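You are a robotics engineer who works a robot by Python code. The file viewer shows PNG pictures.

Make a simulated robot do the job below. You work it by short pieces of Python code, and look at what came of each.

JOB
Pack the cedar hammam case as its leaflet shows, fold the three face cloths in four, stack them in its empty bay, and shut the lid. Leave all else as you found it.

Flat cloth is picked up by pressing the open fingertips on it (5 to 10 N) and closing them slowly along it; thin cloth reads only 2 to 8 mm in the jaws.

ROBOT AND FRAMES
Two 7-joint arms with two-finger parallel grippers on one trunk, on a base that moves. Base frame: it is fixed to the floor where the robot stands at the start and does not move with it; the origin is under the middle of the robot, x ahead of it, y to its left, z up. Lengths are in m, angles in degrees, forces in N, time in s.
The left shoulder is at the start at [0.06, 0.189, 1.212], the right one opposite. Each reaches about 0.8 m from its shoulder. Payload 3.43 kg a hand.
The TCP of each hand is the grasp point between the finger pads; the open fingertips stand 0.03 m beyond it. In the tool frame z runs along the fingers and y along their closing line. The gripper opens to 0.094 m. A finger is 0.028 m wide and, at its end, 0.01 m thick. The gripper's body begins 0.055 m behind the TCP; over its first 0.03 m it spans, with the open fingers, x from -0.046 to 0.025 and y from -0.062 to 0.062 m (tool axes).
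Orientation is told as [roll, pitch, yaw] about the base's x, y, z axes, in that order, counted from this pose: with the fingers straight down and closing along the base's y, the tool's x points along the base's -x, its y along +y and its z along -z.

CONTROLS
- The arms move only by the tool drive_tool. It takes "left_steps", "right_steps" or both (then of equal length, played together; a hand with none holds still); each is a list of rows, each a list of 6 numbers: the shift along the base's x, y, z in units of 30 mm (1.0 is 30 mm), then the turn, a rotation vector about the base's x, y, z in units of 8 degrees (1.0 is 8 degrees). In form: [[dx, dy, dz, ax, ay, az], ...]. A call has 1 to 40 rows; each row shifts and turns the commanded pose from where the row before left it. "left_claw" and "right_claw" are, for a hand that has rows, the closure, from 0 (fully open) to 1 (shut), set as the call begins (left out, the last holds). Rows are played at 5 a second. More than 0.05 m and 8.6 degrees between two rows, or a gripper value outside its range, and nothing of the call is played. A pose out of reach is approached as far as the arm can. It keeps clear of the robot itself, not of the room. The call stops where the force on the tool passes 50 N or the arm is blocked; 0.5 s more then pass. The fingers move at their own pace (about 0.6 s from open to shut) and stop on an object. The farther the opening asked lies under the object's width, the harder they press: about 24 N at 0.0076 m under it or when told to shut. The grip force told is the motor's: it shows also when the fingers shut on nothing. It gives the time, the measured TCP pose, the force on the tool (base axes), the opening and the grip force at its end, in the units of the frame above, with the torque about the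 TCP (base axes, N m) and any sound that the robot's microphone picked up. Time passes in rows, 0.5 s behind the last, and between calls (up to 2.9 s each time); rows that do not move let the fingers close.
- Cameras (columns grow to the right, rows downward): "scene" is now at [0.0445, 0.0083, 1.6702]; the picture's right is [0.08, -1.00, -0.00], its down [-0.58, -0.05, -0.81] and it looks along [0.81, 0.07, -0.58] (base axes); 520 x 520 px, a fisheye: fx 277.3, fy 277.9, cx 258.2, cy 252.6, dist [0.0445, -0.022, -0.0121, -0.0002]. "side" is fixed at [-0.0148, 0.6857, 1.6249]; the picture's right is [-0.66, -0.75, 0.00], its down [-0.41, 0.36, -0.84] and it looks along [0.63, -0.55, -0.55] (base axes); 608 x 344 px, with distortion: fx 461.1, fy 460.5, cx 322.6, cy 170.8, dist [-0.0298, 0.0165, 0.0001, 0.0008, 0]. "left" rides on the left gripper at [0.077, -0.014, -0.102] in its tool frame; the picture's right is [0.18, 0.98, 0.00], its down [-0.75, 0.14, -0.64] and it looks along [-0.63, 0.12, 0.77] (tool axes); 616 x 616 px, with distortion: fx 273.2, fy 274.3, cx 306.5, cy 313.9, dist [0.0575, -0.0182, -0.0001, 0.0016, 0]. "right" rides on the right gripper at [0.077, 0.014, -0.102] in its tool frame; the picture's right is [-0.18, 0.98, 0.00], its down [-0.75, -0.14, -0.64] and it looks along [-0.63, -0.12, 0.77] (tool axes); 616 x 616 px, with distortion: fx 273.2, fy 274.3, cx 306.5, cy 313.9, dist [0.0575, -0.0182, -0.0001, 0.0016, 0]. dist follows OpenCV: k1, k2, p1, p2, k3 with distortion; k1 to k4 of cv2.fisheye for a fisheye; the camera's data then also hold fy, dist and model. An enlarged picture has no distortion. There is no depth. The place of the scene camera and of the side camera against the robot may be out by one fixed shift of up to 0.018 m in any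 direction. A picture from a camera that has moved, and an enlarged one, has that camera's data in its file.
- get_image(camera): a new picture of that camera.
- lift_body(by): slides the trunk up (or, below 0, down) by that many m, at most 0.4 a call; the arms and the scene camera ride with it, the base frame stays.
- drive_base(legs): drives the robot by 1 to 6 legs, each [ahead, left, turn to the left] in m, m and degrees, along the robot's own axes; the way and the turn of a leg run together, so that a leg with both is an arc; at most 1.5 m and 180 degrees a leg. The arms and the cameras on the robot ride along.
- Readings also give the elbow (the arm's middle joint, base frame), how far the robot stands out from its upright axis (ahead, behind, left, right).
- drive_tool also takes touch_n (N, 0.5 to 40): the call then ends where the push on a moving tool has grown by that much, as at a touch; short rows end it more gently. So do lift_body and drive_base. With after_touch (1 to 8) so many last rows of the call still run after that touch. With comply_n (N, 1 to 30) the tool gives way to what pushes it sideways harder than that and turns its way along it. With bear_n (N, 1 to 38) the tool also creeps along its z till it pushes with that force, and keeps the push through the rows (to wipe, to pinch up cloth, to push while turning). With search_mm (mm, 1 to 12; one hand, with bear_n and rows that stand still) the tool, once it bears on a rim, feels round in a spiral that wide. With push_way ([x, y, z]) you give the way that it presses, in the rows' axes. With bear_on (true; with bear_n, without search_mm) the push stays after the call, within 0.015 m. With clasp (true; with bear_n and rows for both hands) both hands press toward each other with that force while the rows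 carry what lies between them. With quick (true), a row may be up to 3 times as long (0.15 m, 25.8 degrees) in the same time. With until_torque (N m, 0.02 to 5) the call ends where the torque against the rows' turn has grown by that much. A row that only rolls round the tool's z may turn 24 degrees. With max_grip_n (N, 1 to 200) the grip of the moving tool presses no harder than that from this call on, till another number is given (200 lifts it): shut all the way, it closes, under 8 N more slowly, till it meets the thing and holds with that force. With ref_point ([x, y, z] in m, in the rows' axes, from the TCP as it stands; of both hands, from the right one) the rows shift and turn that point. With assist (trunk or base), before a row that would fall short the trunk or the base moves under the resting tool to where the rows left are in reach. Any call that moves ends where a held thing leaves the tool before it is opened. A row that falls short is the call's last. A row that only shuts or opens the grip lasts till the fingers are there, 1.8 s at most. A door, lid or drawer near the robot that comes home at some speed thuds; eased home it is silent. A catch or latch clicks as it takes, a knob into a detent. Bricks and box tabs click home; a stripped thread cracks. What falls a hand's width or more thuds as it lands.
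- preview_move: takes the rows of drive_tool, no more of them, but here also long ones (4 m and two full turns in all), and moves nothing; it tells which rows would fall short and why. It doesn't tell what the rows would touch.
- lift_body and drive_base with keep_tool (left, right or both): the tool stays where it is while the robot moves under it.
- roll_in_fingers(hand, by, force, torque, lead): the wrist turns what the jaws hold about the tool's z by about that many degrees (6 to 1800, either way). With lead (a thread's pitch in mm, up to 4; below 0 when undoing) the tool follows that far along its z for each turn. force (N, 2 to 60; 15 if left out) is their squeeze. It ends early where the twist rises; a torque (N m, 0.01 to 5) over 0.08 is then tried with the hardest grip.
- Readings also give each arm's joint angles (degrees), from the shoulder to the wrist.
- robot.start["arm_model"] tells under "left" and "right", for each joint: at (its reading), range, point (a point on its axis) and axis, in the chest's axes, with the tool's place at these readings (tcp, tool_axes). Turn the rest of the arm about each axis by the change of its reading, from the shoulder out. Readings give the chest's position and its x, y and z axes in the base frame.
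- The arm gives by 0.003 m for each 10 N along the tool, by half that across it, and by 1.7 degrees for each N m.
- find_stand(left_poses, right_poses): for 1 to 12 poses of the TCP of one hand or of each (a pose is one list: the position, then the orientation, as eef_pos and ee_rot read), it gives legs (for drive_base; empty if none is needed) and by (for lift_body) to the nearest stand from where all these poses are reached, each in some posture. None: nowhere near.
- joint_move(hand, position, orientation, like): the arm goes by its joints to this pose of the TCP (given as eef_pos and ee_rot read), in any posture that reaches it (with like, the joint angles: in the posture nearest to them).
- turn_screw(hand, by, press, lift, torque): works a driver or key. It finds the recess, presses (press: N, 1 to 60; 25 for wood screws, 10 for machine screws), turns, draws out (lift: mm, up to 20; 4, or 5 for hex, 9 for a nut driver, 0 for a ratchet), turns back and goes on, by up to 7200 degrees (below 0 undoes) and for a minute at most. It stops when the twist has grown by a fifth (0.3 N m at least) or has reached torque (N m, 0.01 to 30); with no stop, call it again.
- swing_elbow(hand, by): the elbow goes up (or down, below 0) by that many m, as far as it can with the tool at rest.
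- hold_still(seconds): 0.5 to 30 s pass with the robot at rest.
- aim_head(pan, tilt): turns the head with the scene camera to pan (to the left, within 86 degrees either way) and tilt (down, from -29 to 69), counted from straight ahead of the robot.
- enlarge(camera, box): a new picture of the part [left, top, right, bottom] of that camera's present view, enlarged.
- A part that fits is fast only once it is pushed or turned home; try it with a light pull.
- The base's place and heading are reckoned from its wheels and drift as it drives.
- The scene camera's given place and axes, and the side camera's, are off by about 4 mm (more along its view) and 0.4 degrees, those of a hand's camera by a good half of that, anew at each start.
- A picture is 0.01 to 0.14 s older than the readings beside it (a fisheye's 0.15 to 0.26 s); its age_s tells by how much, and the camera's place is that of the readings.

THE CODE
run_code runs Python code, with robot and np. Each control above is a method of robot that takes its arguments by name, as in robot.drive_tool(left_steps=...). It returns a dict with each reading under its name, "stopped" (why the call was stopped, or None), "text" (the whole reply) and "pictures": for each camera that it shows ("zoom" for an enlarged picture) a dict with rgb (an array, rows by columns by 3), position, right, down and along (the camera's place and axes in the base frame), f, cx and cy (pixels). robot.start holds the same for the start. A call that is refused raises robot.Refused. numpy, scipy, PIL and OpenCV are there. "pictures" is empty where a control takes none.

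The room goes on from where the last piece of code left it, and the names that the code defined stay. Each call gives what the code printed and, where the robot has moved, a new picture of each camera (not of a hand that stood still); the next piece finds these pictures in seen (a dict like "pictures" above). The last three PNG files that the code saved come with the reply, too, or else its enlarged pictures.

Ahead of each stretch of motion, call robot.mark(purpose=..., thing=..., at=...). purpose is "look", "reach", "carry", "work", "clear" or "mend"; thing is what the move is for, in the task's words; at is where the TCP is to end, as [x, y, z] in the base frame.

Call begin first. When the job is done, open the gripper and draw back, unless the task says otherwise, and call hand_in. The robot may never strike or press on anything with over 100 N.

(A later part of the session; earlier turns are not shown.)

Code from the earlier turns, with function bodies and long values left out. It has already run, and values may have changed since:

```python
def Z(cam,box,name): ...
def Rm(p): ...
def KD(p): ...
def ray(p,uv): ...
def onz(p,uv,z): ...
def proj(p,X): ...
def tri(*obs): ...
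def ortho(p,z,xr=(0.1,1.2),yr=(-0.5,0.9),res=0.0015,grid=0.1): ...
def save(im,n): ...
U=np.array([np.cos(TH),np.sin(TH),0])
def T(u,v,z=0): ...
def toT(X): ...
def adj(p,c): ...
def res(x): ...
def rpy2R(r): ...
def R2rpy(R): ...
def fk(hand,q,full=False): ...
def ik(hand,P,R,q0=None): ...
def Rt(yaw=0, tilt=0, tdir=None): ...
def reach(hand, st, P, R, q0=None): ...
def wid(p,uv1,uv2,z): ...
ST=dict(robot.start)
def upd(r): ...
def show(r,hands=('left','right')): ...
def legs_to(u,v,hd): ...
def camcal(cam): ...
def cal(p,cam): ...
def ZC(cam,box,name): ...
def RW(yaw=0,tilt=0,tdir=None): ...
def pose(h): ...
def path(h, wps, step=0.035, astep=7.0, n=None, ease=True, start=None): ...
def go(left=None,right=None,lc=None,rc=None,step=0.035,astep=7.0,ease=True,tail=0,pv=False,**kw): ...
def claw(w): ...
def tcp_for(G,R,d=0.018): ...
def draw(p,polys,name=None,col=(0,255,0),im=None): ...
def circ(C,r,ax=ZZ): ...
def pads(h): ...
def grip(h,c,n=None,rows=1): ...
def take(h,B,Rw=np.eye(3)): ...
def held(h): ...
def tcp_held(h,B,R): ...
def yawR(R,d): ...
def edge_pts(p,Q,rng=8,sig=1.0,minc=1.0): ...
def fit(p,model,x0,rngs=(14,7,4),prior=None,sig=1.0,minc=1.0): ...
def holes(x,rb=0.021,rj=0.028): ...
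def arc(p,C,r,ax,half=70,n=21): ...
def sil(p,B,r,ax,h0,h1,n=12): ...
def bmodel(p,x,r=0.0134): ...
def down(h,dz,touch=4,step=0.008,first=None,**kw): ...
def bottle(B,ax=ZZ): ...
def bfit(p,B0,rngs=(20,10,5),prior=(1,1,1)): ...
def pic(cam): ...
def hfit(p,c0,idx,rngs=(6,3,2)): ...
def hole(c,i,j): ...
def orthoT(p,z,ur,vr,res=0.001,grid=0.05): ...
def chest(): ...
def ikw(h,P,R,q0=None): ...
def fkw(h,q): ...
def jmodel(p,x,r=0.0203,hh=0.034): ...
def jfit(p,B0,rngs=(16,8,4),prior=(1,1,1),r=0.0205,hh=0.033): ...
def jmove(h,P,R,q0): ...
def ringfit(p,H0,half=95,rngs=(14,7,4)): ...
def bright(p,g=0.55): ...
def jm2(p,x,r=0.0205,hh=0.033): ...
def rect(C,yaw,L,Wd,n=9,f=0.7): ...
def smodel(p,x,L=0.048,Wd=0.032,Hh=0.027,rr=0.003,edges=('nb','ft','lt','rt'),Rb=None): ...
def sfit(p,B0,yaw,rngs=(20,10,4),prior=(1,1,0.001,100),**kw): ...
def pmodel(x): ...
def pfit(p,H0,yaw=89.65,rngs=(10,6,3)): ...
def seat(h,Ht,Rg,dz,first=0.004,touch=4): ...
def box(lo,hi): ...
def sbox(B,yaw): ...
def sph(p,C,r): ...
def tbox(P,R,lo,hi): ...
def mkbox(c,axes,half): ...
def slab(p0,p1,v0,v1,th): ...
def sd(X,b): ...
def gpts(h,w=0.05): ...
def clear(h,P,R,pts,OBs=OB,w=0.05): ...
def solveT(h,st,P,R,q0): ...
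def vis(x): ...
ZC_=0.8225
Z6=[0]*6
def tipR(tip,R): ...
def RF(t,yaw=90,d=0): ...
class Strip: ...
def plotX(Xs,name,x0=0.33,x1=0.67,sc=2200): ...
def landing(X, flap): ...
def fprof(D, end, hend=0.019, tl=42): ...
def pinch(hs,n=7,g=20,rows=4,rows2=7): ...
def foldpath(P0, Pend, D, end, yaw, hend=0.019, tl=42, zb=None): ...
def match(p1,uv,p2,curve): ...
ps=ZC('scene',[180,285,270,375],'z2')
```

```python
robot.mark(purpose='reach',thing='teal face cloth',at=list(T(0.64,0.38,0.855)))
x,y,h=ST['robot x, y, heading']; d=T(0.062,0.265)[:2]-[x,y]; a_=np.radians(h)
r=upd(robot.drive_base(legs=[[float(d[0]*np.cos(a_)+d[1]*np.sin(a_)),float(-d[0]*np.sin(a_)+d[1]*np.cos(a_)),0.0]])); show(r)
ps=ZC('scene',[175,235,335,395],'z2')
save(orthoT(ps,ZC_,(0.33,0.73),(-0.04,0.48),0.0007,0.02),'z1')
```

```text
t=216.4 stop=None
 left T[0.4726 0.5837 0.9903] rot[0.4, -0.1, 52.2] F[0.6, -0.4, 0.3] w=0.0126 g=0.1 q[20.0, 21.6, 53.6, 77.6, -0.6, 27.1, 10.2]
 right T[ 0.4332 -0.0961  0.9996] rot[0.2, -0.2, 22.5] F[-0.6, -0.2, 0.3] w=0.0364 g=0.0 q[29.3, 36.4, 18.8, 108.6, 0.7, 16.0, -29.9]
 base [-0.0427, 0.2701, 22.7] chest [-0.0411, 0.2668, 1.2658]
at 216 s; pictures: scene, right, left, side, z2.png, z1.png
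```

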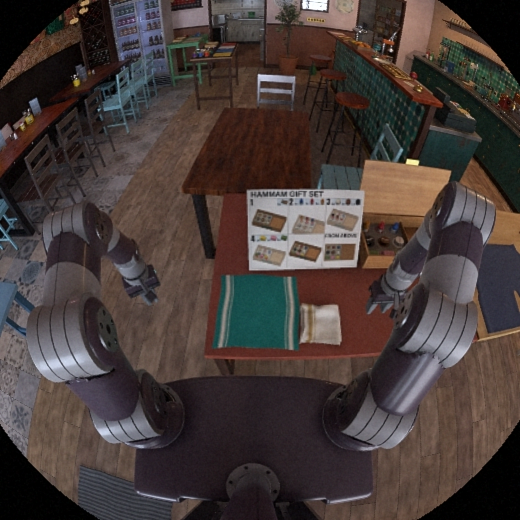

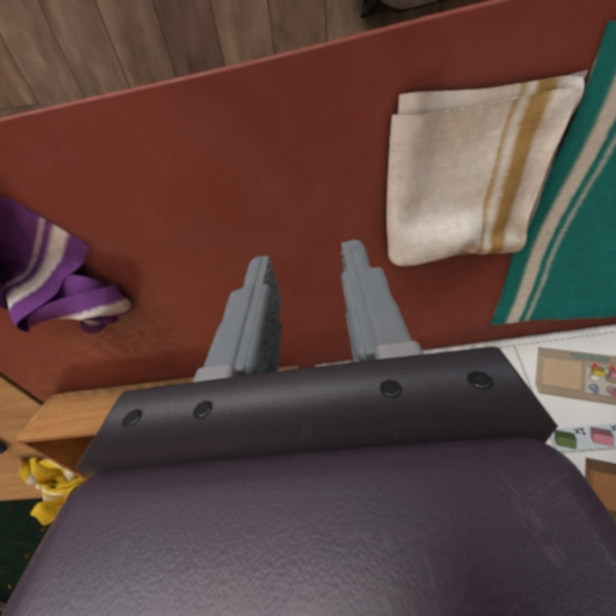

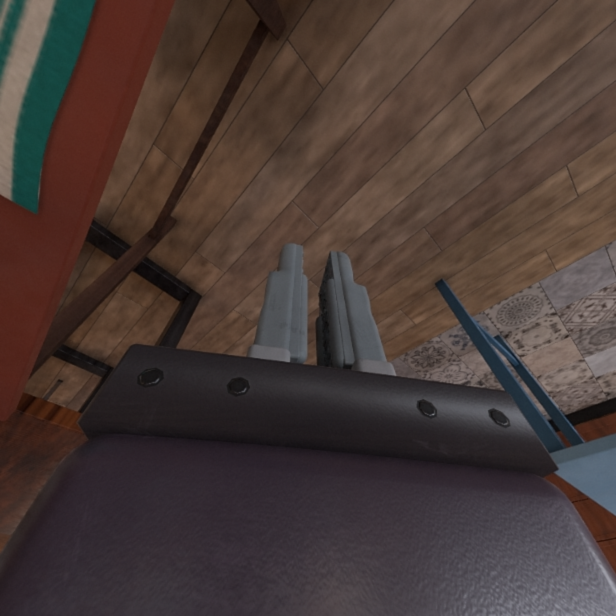

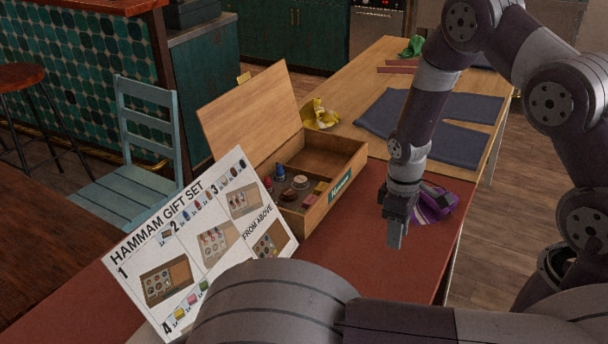

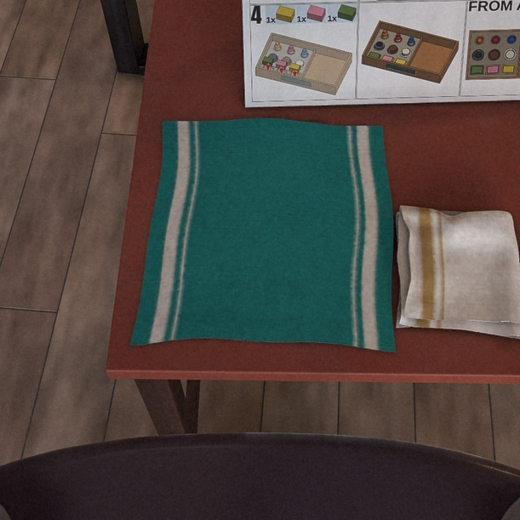

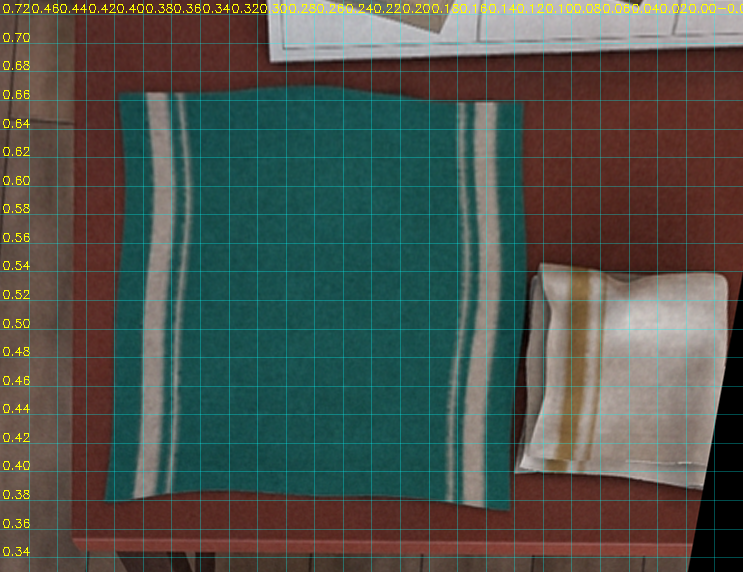

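```python
R90=RW(91.5,0)
gl=T(0.640,0.393,0.885); gr=T(0.632,0.153,0.885)
WL=[(T(0.57,0.46,0.95),RW(70,0)),(gl,R90)]; WR=[(T(0.55,0.07,0.96),RW(62,0)),(gr,R90)]
r=go(left=WL+[(gl-[0,0,0.035],R90)],right=WR+[(gr-[0,0,0.035],R90)],pv=True)
assert 'every row' in r['text']
r=go(left=WL,right=WR,lc=claw(0.034),rc=claw(0.034))
pl=pic('left'); pr=pic('right')
save(np.hstack([orthoT(pl,ZC_,(0.56,0.72),(0.32,0.48),0.0003,0.02),orthoT(pr,ZC_,(0.56,0.72),(0.08,0.24),0.0003,0.02)]),'z1')
```

```text
16 every row is in reach
t=219.9 stop=None
 left T[0.6396 0.3949 0.8846] rot[0.0, 0.0, 113.8] F[0.2, -0.1, 0.1] w=0.0337 g=0.0 q[-6.9, 72.2, 26.7, 35.5, -0.1, 45.4, 98.2]
 right T[0.6322 0.1555 0.8856] rot[0.1, 0.0, 113.7] F[-0.2, -0.3, 0.3] w=0.0333 g=0.1 q[-8.5, 78.4, 5.0, 57.9, -0.1, 38.7, -82.6]
 base [-0.0428, 0.2704, 22.7] chest [-0.0406, 0.2697, 1.2658]
at 220 s; pictures: scene, right, left, side, z1.png
```

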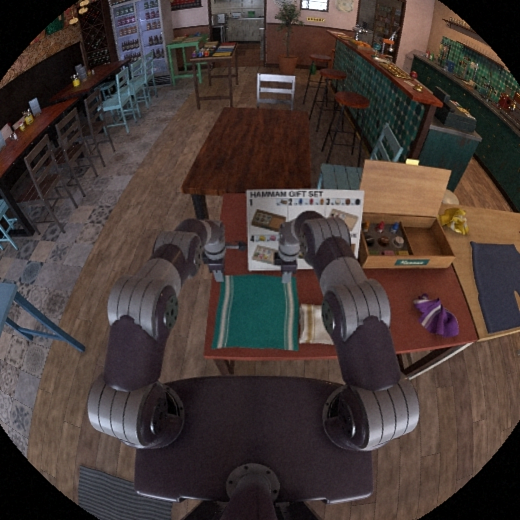

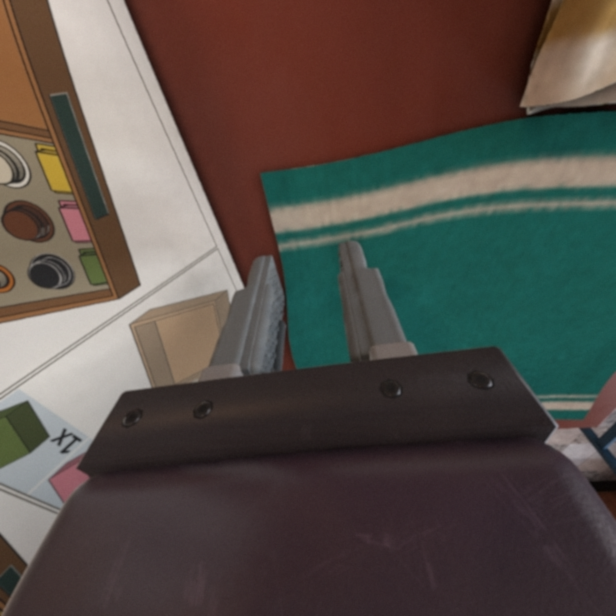

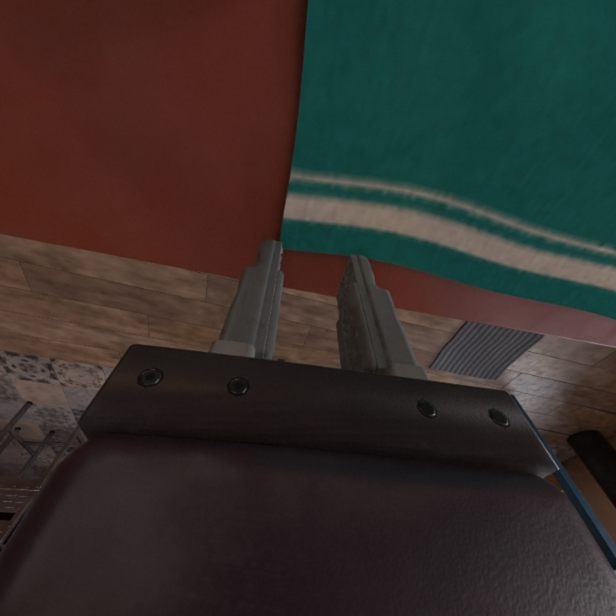

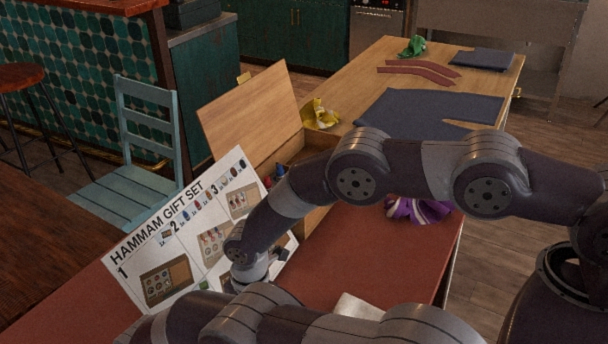

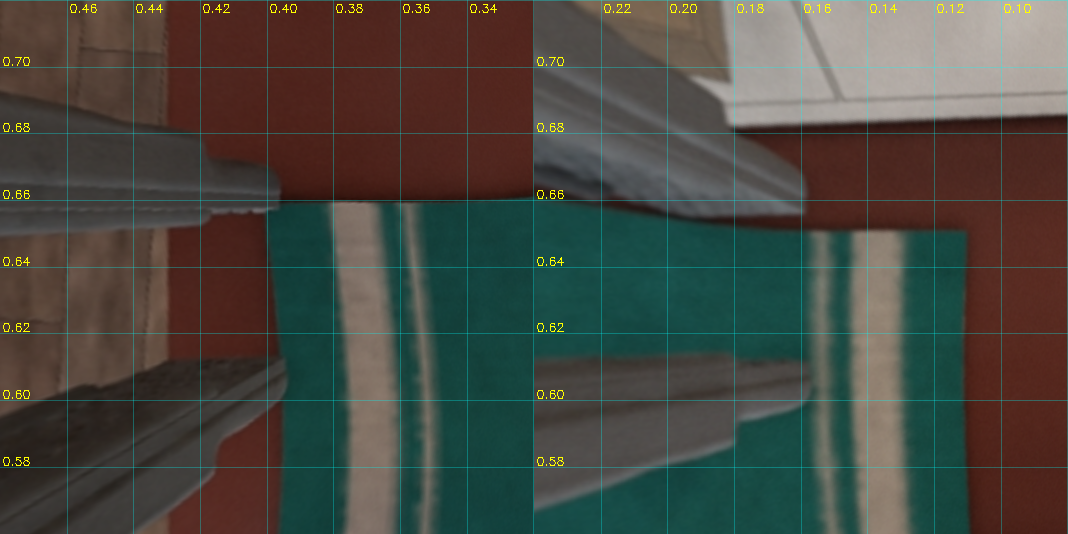

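```python
import inspect
for h in ['left','right']:
    P,R=pose(h); print(h,toT(P))
```

```text
left [0.6396 0.3949 0.8846]
right [0.6322 0.1555 0.8856]
at 220 s; pictures: none, as the robot has not moved
```

```python
from PIL import Image
ps={c:pic(c) for c in ['scene','side','left','right']}
im=np.concatenate([ps['left']['rgb'],ps['right']['rgb']],1)
save(im,'h.png')
save(ps['scene']['rgb'],'s.png')
o=orthoT(ps['scene'],ZC_,(0.3,0.75),(-0.2,0.5),0.001)
save(o,'o.png')
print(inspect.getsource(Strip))
```

```text
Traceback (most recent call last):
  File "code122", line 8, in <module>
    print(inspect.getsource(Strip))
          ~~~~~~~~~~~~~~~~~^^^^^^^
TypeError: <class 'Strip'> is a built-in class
at 220 s; pictures: h.png.png, s.png.png, o.png.png
```

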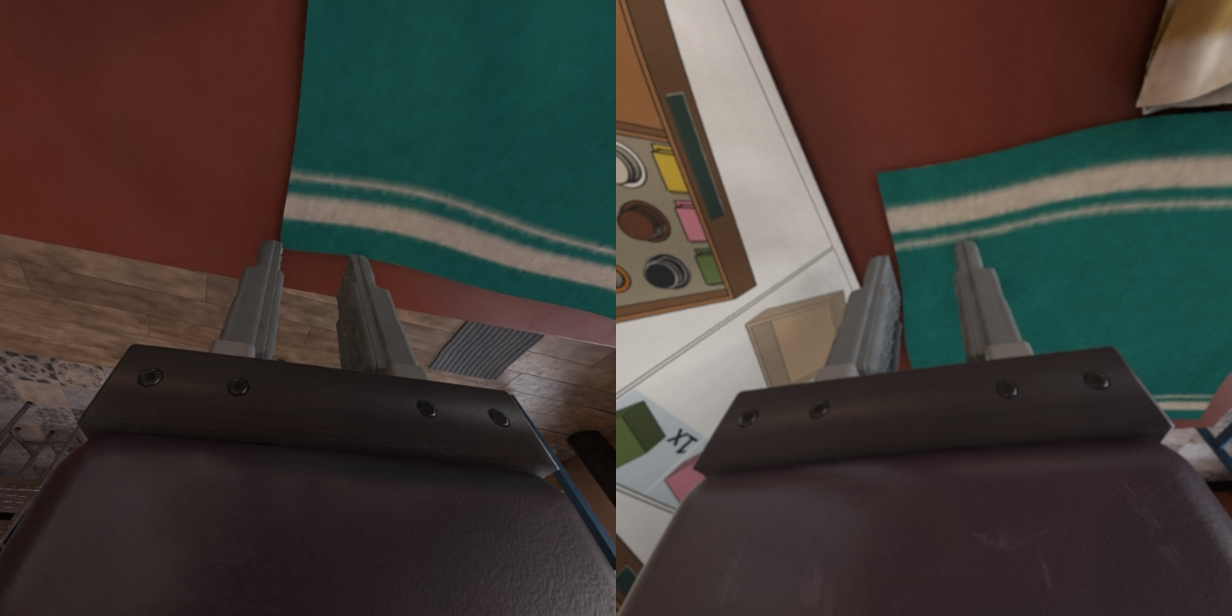

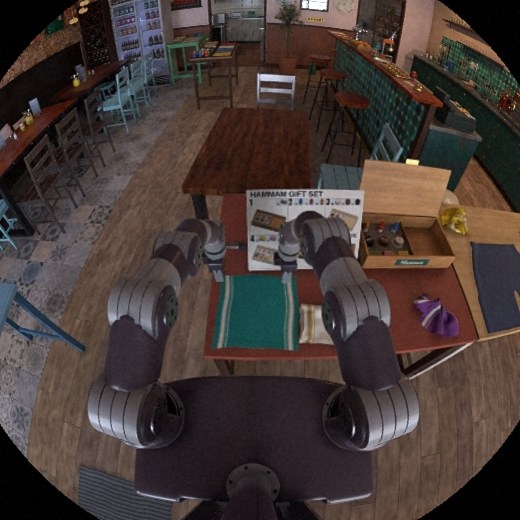

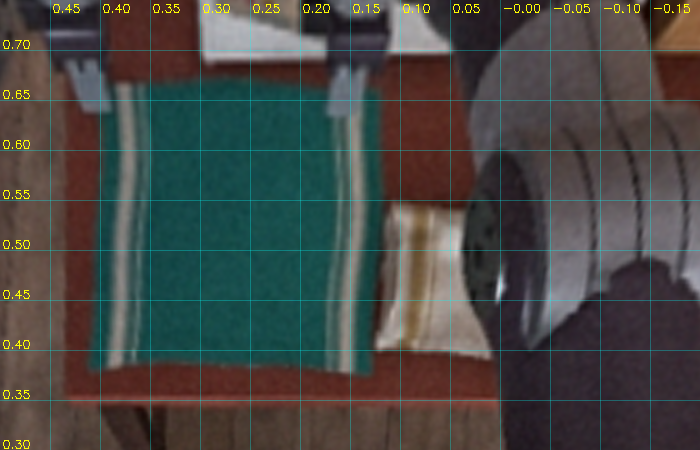

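```python
Rv=RW(88.5,0)
robot.mark(purpose='reach',thing='teal face cloth, far corners',at=[float(x) for x in T(0.637,0.378,0.855)])
go(left=[(T(0.637,0.378,0.868),Rv),(T(0.637,0.378,0.857),Rv)],right=[(T(0.628,0.133,0.868),Rv),(T(0.628,0.133,0.857),Rv)],lc=claw(0.032),rc=claw(0.032),step=0.015)
hs=['left','right']
r=upd(robot.drive_tool(left_steps=[Z6]*4,right_steps=[Z6]*4,bear_n=7)); show(r)
pl=pic('left');pr=pic('right')
save(np.concatenate([pl['rgb'],pr['rgb']],1),'h')
```

```text
t=221.7 stop=None
 left T[0.6378 0.3779 0.8566] rot[0.2, -0.1, 110.6] F[0.1, 0.1, -0.3] w=0.0337 g=0.0 q[-8.8, 79.2, 23.5, 31.5, -0.1, 45.9, 96.9]
 right T[0.6287 0.1316 0.8571] rot[-0.2, -0.1, 110.6] F[-0.5, -0.5, 0.0] w=0.0333 g=0.1 q[-5.8, 81.7, 5.8, 56.0, 0.0, 36.0, -82.2]
 base [-0.0428, 0.2704, 22.7] chest [-0.0405, 0.2695, 1.2658]
t=222.7 stop=None
 left T[0.6379 0.3777 0.8534] rot[-0.4, -0.1, 110.6] F[-0.9, -0.1, 8.3] w=0.0309 g=0.4 q[-8.9, 80.4, 22.9, 30.7, -0.3, 45.5, 97.1]
 right T[0.628  0.1315 0.8526] rot[-0.1, 0.0, 110.6] F[-1.7, -0.5, 6.3] w=0.0299 g=0.9 q[-5.8, 83.3, 5.4, 54.4, -0.1, 36.8, -82.1]
 base [-0.0428, 0.2704, 22.7] chest [-0.0426, 0.2691, 1.266]
  ! left_mean force: [-0.09, 0.16, 3.75]
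  ! right_mean force: [-0.62, -0.2, 2.79]
at 223 s; pictures: scene, right, left, side, h.png
```

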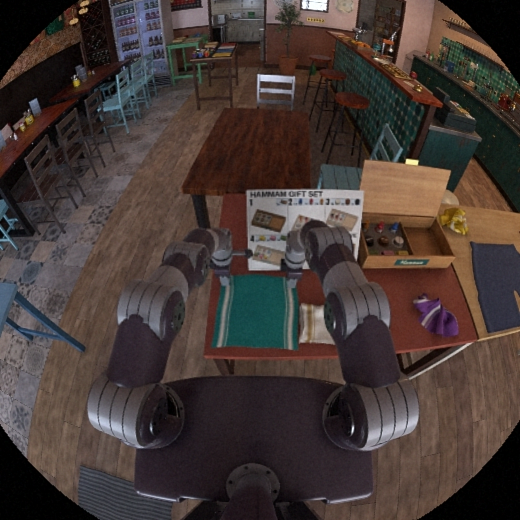

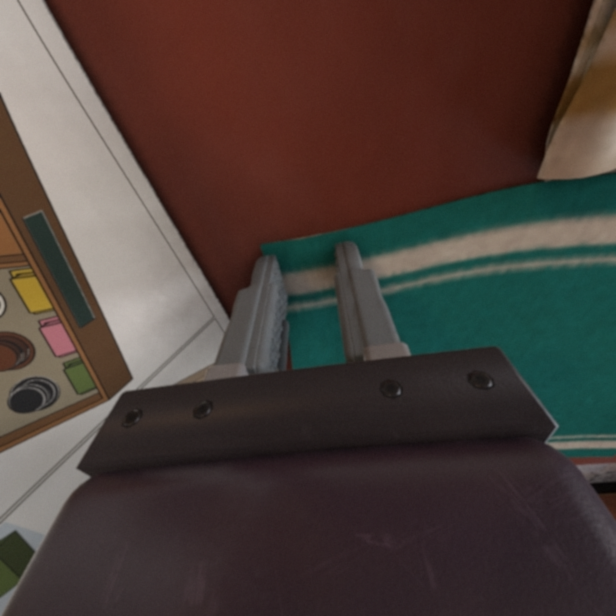

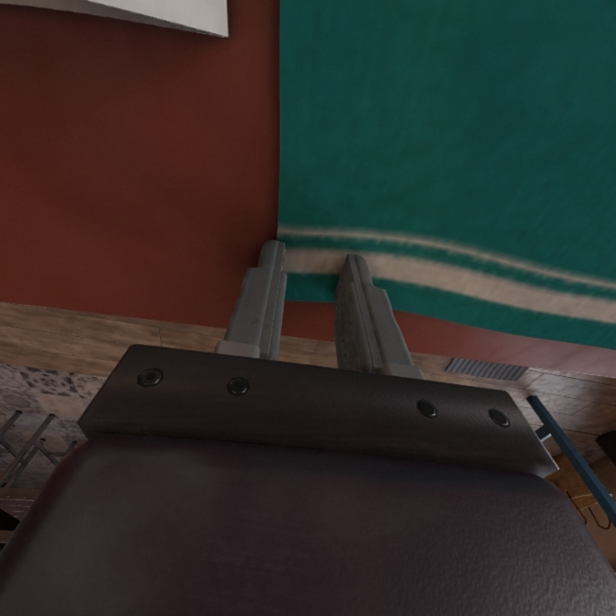

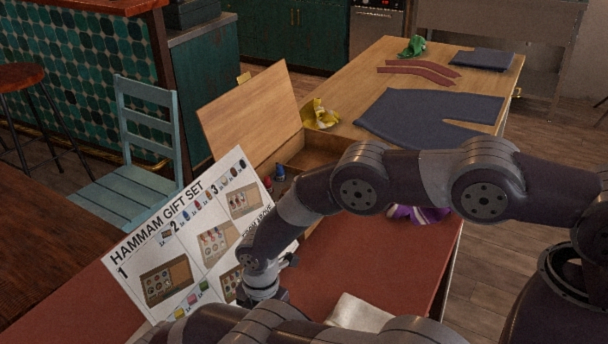

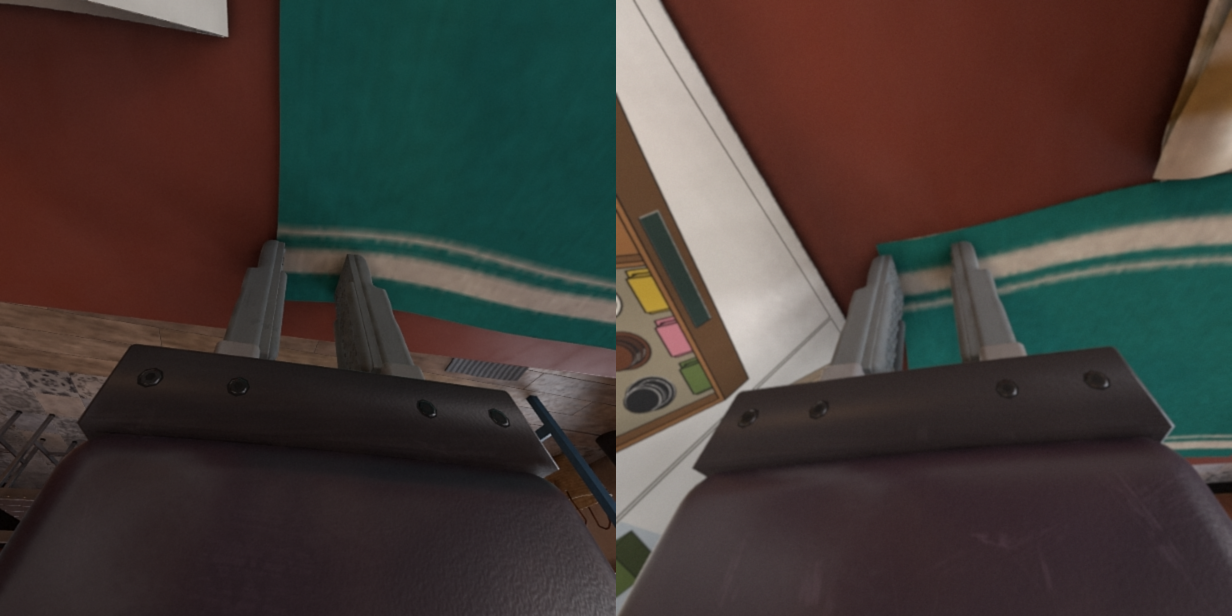

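```python
robot.mark(purpose='work',thing='teal face cloth, pinch far corners',at=[float(x) for x in T(0.626,0.378,0.853)])
sh=list(-U*0.006/0.03)+[0,0,0]
rows=[sh,sh]+[Z6]*4
r=upd(robot.drive_tool(left_steps=rows,right_steps=rows,left_claw=1.0,right_claw=1.0,bear_n=7,max_grip_n=18)); show(r)
pl=pic('left');pr=pic('right')
save(np.concatenate([pl['rgb'],pr['rgb']],1),'h')
```

```text
t=224.1 stop=None
 left T[0.6267 0.3776 0.8535] rot[-0.2, 0.0, 110.7] F[1.8, -1.6, 8.2] w=0.0000 g=3.8 q[-9.0, 76.3, 26.8, 34.1, -0.1, 42.5, 97.2]
 right T[0.6165 0.1321 0.8526] rot[-0.3, 0.0, 110.5] F[-1.2, 2.0, 6.4] w=0.0000 g=18.9 q[-6.1, 80.1, 7.6, 58.6, -0.1, 33.2, -81.8]
 base [-0.0428, 0.2704, 22.7] chest [-0.0421, 0.2695, 1.2656]
  ! left_mean force: [1.51, -1.07, 6.77]
  ! right_mean force: [-1.26, 1.04, 6.89]
at 224 s; pictures: scene, right, left, side, h.png
```

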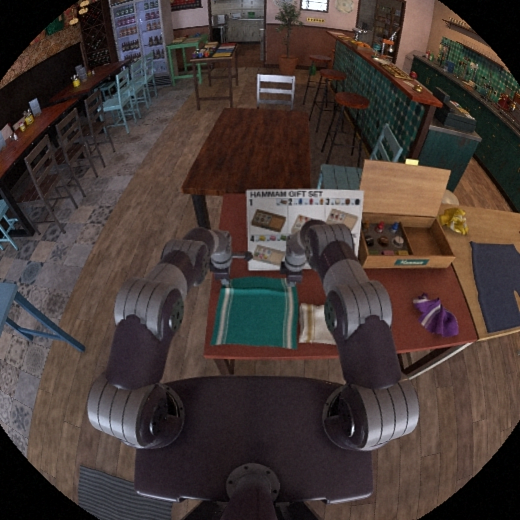

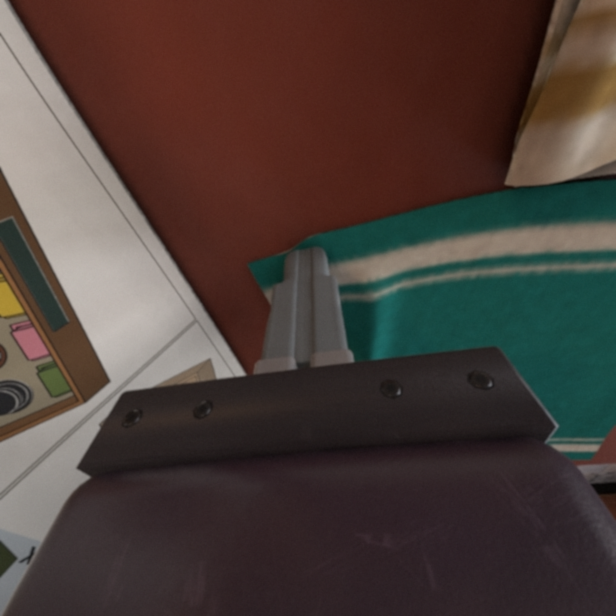

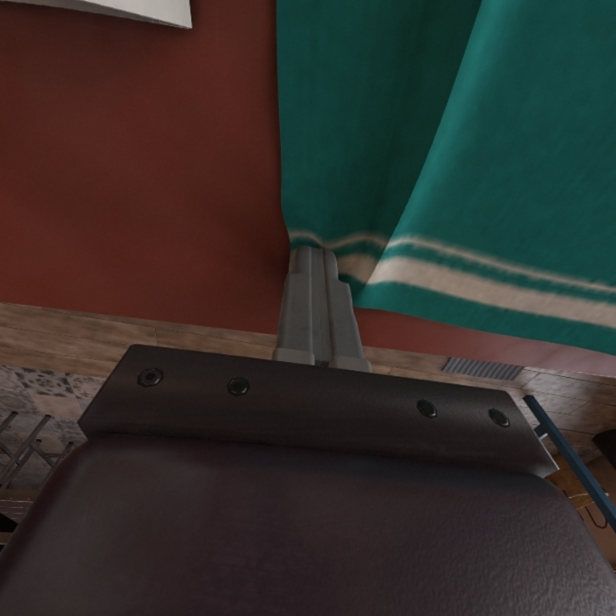

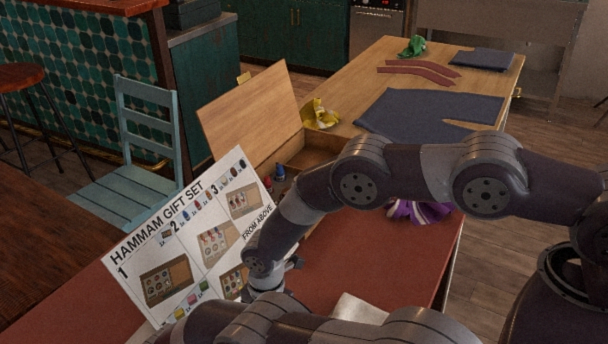

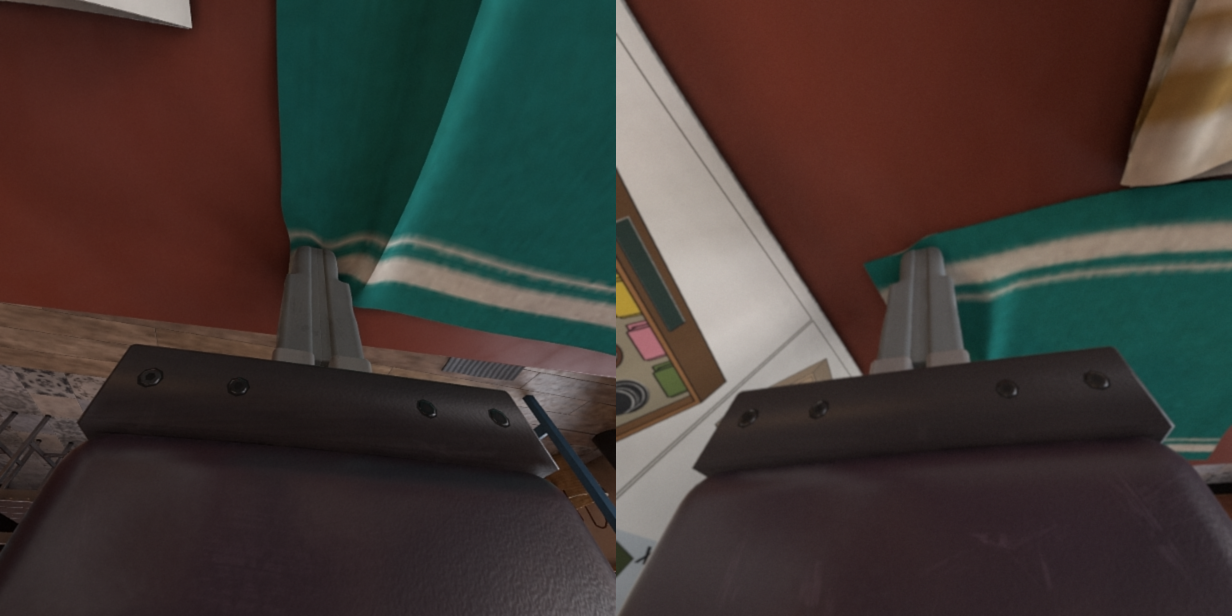

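```python
zl=ZC('left',[240,200,420,380],'zl'); zr=ZC('right',[220,200,400,380],'zr')
ps=pic('scene'); save(orthoT(ps,ZC_,(0.3,0.75),(-0.1,0.5),0.001),'o')
r=robot.hold_still(seconds=0.5) if False else None
```

```text
at 224 s; pictures: zl.png, zr.png, o.png
```

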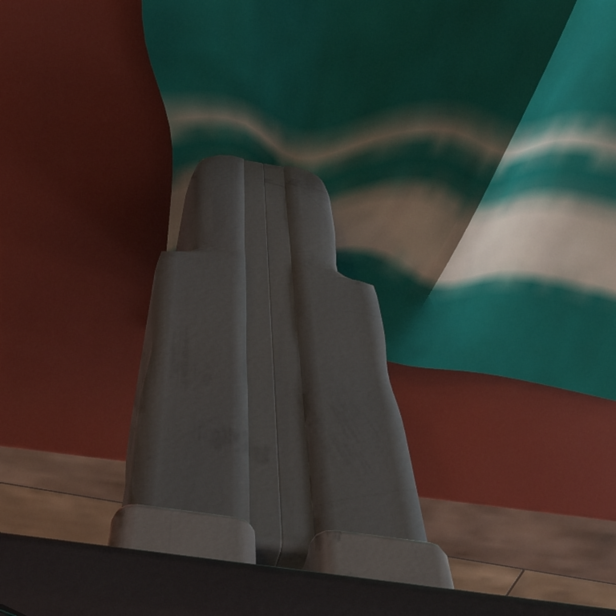

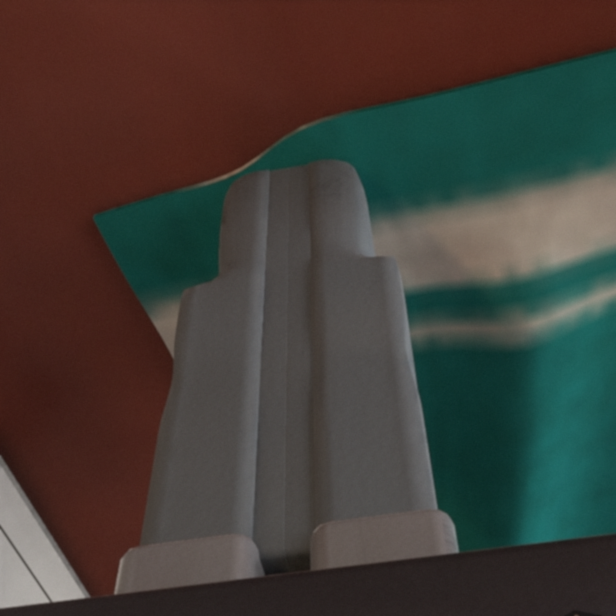

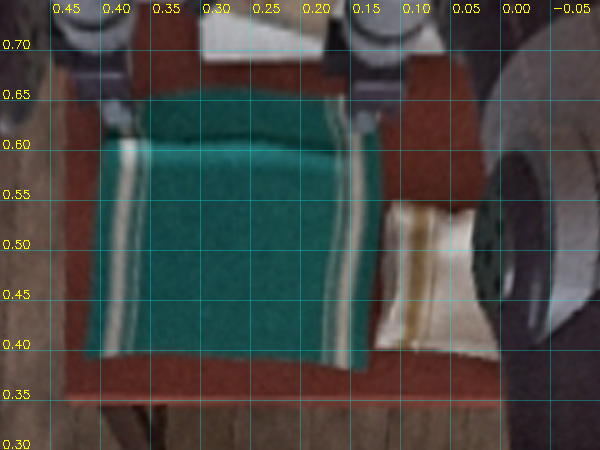

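```python
robot.mark(purpose='mend',thing='teal face cloth, pinch again',at=[float(x) for x in T(0.625,0.378,0.872)])
go(left=[(T(0.6267,0.378,0.868),Rv)],right=[(T(0.6165,0.132,0.868),Rv)],step=0.015,ease=False)
go(left=[(T(0.625,0.378,0.874),Rv)],right=[(T(0.622,0.133,0.874),Rv)],lc=claw(0.052),rc=claw(0.052),step=0.015,ease=False,tail=1)
pl=pic('left');pr=pic('right')
save(np.concatenate([pl['rgb'],pr['rgb']],1),'h')
ps=pic('scene'); save(orthoT(ps,ZC_,(0.3,0.75),(-0.1,0.5),0.001),'o')
```

```text
t=225.0 stop=stopped in row 2 (left hand): the held thing left the tool; the commanded pose is now the measured one
 left T[0.6254 0.3781 0.8648] rot[0.0, -0.1, 110.6] F[0.4, 0.0, -0.1] w=0.0000 g=3.4 q[-9.0, 73.0, 28.2, 36.3, -0.2, 42.4, 97.2]
 right T[0.6154 0.1317 0.8651] rot[-0.1, 0.0, 110.9] F[-0.5, 0.2, 0.0] w=0.0000 g=18.9 q[-6.0, 77.3, 8.3, 61.1, 0.0, 33.2, -82.3]
 base [-0.0428, 0.2704, 22.7] chest [-0.0407, 0.2697, 1.2657]
  ! stopped in row 2 (left hand): the held thing left the tool; the commanded pose is now the measured one
t=225.7 stop=None
 left T[0.6254 0.378  0.8741] rot[0.1, -0.1, 110.6] F[0.5, 0.3, 0.3] w=0.0524 g=0.1 q[-9.0, 70.8, 28.9, 37.7, -0.1, 42.5, 97.2]
 right T[0.6223 0.1328 0.8743] rot[0.0, 0.0, 110.9] F[-0.6, 0.0, -0.1] w=0.0524 g=0.0 q[-6.1, 77.1, 7.4, 60.3, 0.0, 35.1, -82.3]
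 base [-0.0428, 0.2704, 22.7] chest [-0.0403, 0.2699, 1.2657]
at 226 s; pictures: scene, right, left, side, h.png, o.png
```

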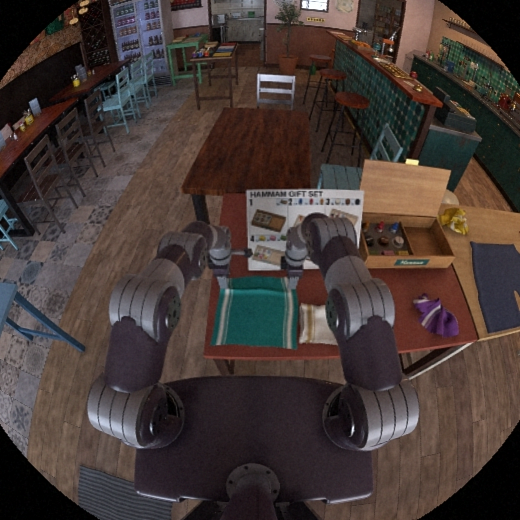

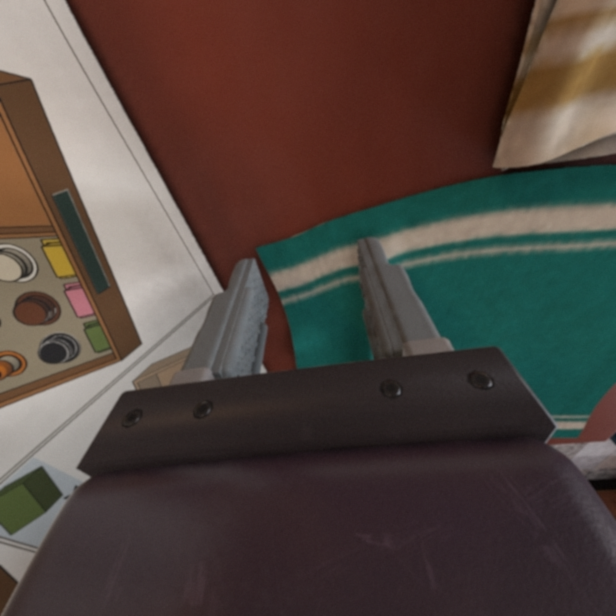

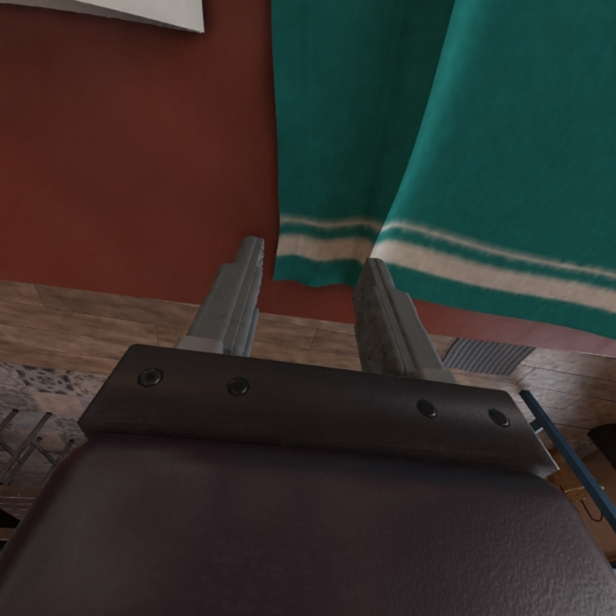

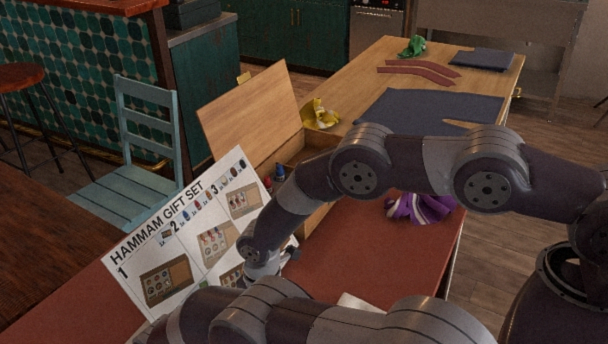

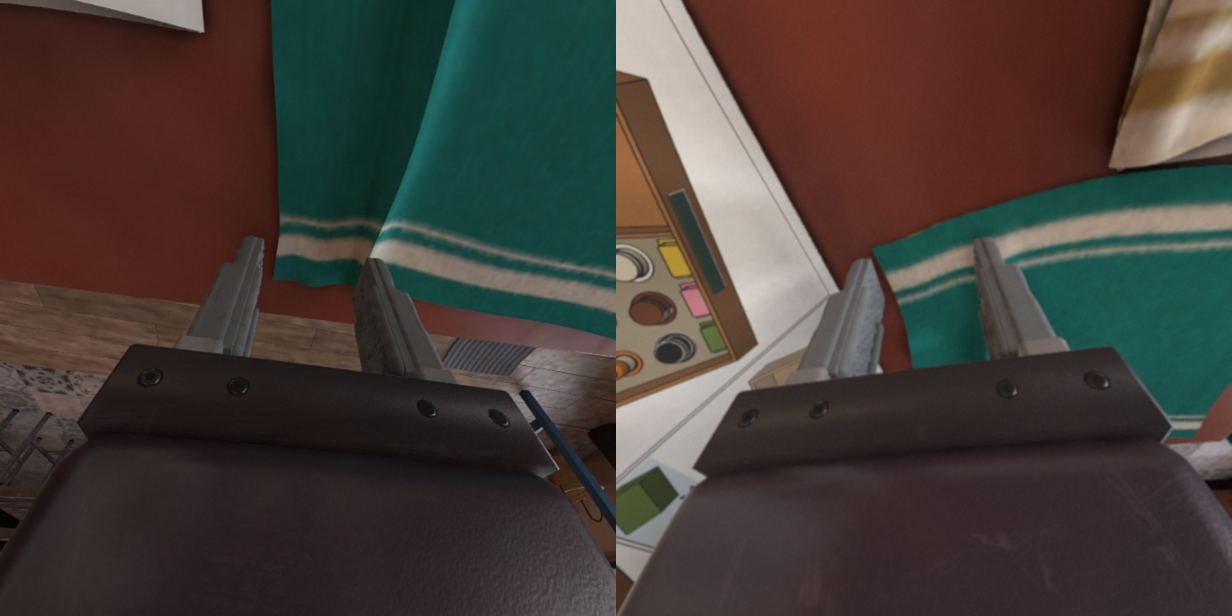

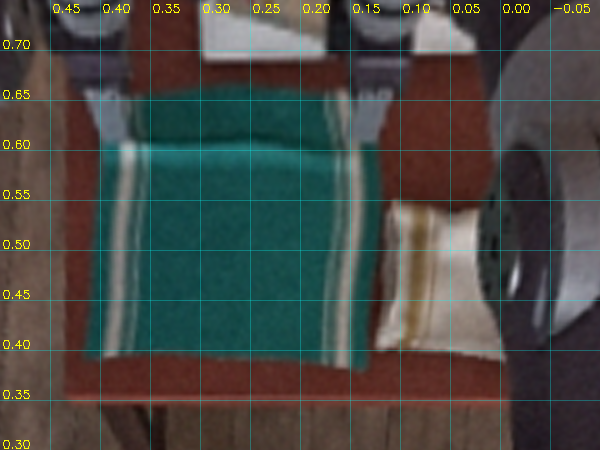

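```python
zl=ZC('left',[260,160,480,380],'zl'); zr=ZC('right',[240,140,460,360],'zr')
```

```text
at 226 s; pictures: zl.png, zr.png
```

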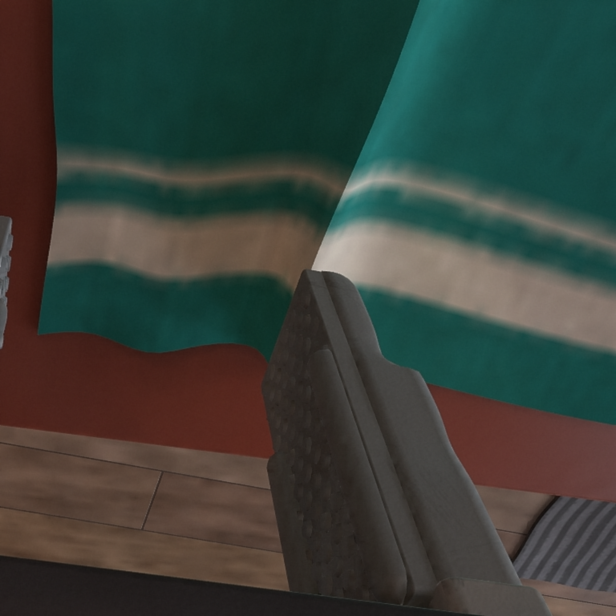

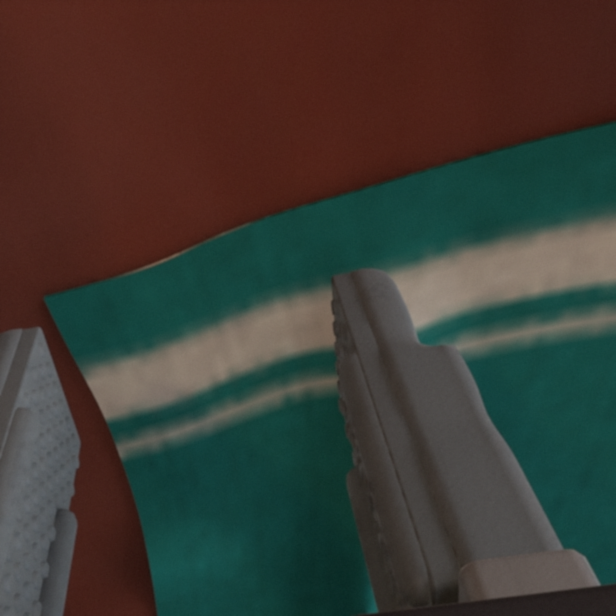

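```python
for uv in [(38,333),(57,165),(52,20),(150,185),(290,170),(345,195),(385,175),(500,205),(610,245),(260,345),(610,420)]:
    print('L',uv,toT(onz(zl,[uv],ZC_)))
for uv in [(45,296),(120,450),(157,612),(250,222),(430,170),(610,122)]:
    print('R',uv,toT(onz(zr,[uv],ZC_)))
print(toT(zl['position']),toT(zr['position']))
```

```text
L (38, 333) [0.6458 0.4007 0.8225]
L (57, 165) [0.6454 0.3607 0.8225]
L (52, 20) [0.6489 0.3349 0.8225]
L (150, 185) [0.6265 0.3617 0.8225]
L (290, 170) [0.5996 0.3541 0.8225]
L (345, 195) [0.5871 0.3573 0.8225]
L (385, 175) [0.5806 0.352  0.8225]
L (500, 205) [0.5552 0.3541 0.8225]
L (610, 245) [0.5282 0.3586 0.8225]
L (260, 345) [0.5944 0.3954 0.8225]
L (610, 420) [0.502  0.4027 0.8225]
R (45, 296) [0.6516 0.1226 0.8225]
R (120, 450) [0.6466 0.1663 0.8225]
R (157, 612) [0.6516 0.2281 0.8225]
R (250, 222) [0.6061 0.1156 0.8225]
R (430, 170) [0.5705 0.1125 0.8225]
R (610, 122) [0.5378 0.1105 0.8225]
[0.6393 0.3002 0.9744] [0.6062 0.0536 0.9756]
at 226 s; pictures: none, as the robot has not moved
```

```python
robot.mark(purpose='mend',thing='teal face cloth, pinch far corners',at=[float(x) for x in T(0.619,0.378,0.853)])
go(left=[(T(0.619,0.378,0.857),Rv)],right=[(T(0.622,0.140,0.857),Rv)],lc=claw(0.041),rc=claw(0.041),step=0.008)
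r=upd(robot.drive_tool(left_steps=[Z6]*5,right_steps=[Z6]*5,bear_n=8)); show(r)
pl0=pic('left');pr0=pic('right')
r=upd(robot.drive_tool(left_steps=[Z6]*6,right_steps=[Z6]*6,left_claw=1.0,right_claw=1.0,bear_n=8,max_grip_n=7.8)); show(r)
pl=pic('left');pr=pic('right')
save(np.concatenate([np.concatenate([pl0['rgb'][150:400],pr0['rgb'][150:400]],1),np.concatenate([pl['rgb'][150:400],pr['rgb'][150:400]],1)],0),'h')
```

```text
t=226.9 stop=None
 left T[0.6189 0.3777 0.8568] rot[0.2, -0.1, 110.6] F[0.1, 0.6, -0.1] w=0.0411 g=0.0 q[-9.2, 72.9, 29.1, 37.0, -0.1, 41.0, 97.3]
 right T[0.6216 0.1401 0.8567] rot[0.2, 0.0, 110.5] F[-0.1, -0.4, 0.1] w=0.0411 g=0.0 q[-6.9, 80.6, 6.9, 57.2, 0.0, 35.4, -81.0]
 base [-0.0428, 0.2704, 22.7] chest [-0.0405, 0.2699, 1.2658]
t=228.1 stop=None
 left T[0.6188 0.3778 0.8532] rot[-0.4, -0.1, 110.6] F[0.4, -0.7, 9.6] w=0.0411 g=0.1 q[-9.1, 74.1, 28.7, 36.2, -0.2, 40.6, 97.4]
 right T[0.6219 0.1404 0.8525] rot[0.2, 0.1, 110.5] F[-2.0, -0.8, 9.0] w=0.0411 g=0.1 q[-7.0, 82.3, 6.3, 55.3, -0.1, 36.2, -80.9]
 base [-0.0428, 0.2704, 22.7] chest [-0.0429, 0.2685, 1.2658]
  ! left_mean force: [-0.13, 0.21, 5.44]
  ! right_mean force: [-0.88, -0.61, 5.47]
t=232.5 stop=None
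 left T[0.6199 0.3776 0.8535] rot[-0.2, -0.1, 110.9] F[0.2, -0.5, 8.6] w=0.0027 g=7.1 q[-9.2, 74.4, 28.4, 36.1, -0.2, 40.9, 97.7]
 right T[0.6228 0.1408 0.8527] rot[-0.3, -0.1, 110.4] F[-1.1, 1.1, 7.3] w=0.0027 g=7.3 q[-6.9, 81.9, 6.7, 55.8, 0.0, 35.3, -81.0]
 base [-0.0428, 0.2704, 22.7] chest [-0.0427, 0.2693, 1.2657]
  ! left_mean force: [0.32, -0.48, 8.48]
  ! right_mean force: [-0.79, 1.15, 7.5]
at 233 s; pictures: scene, right, left, side, h.png
```

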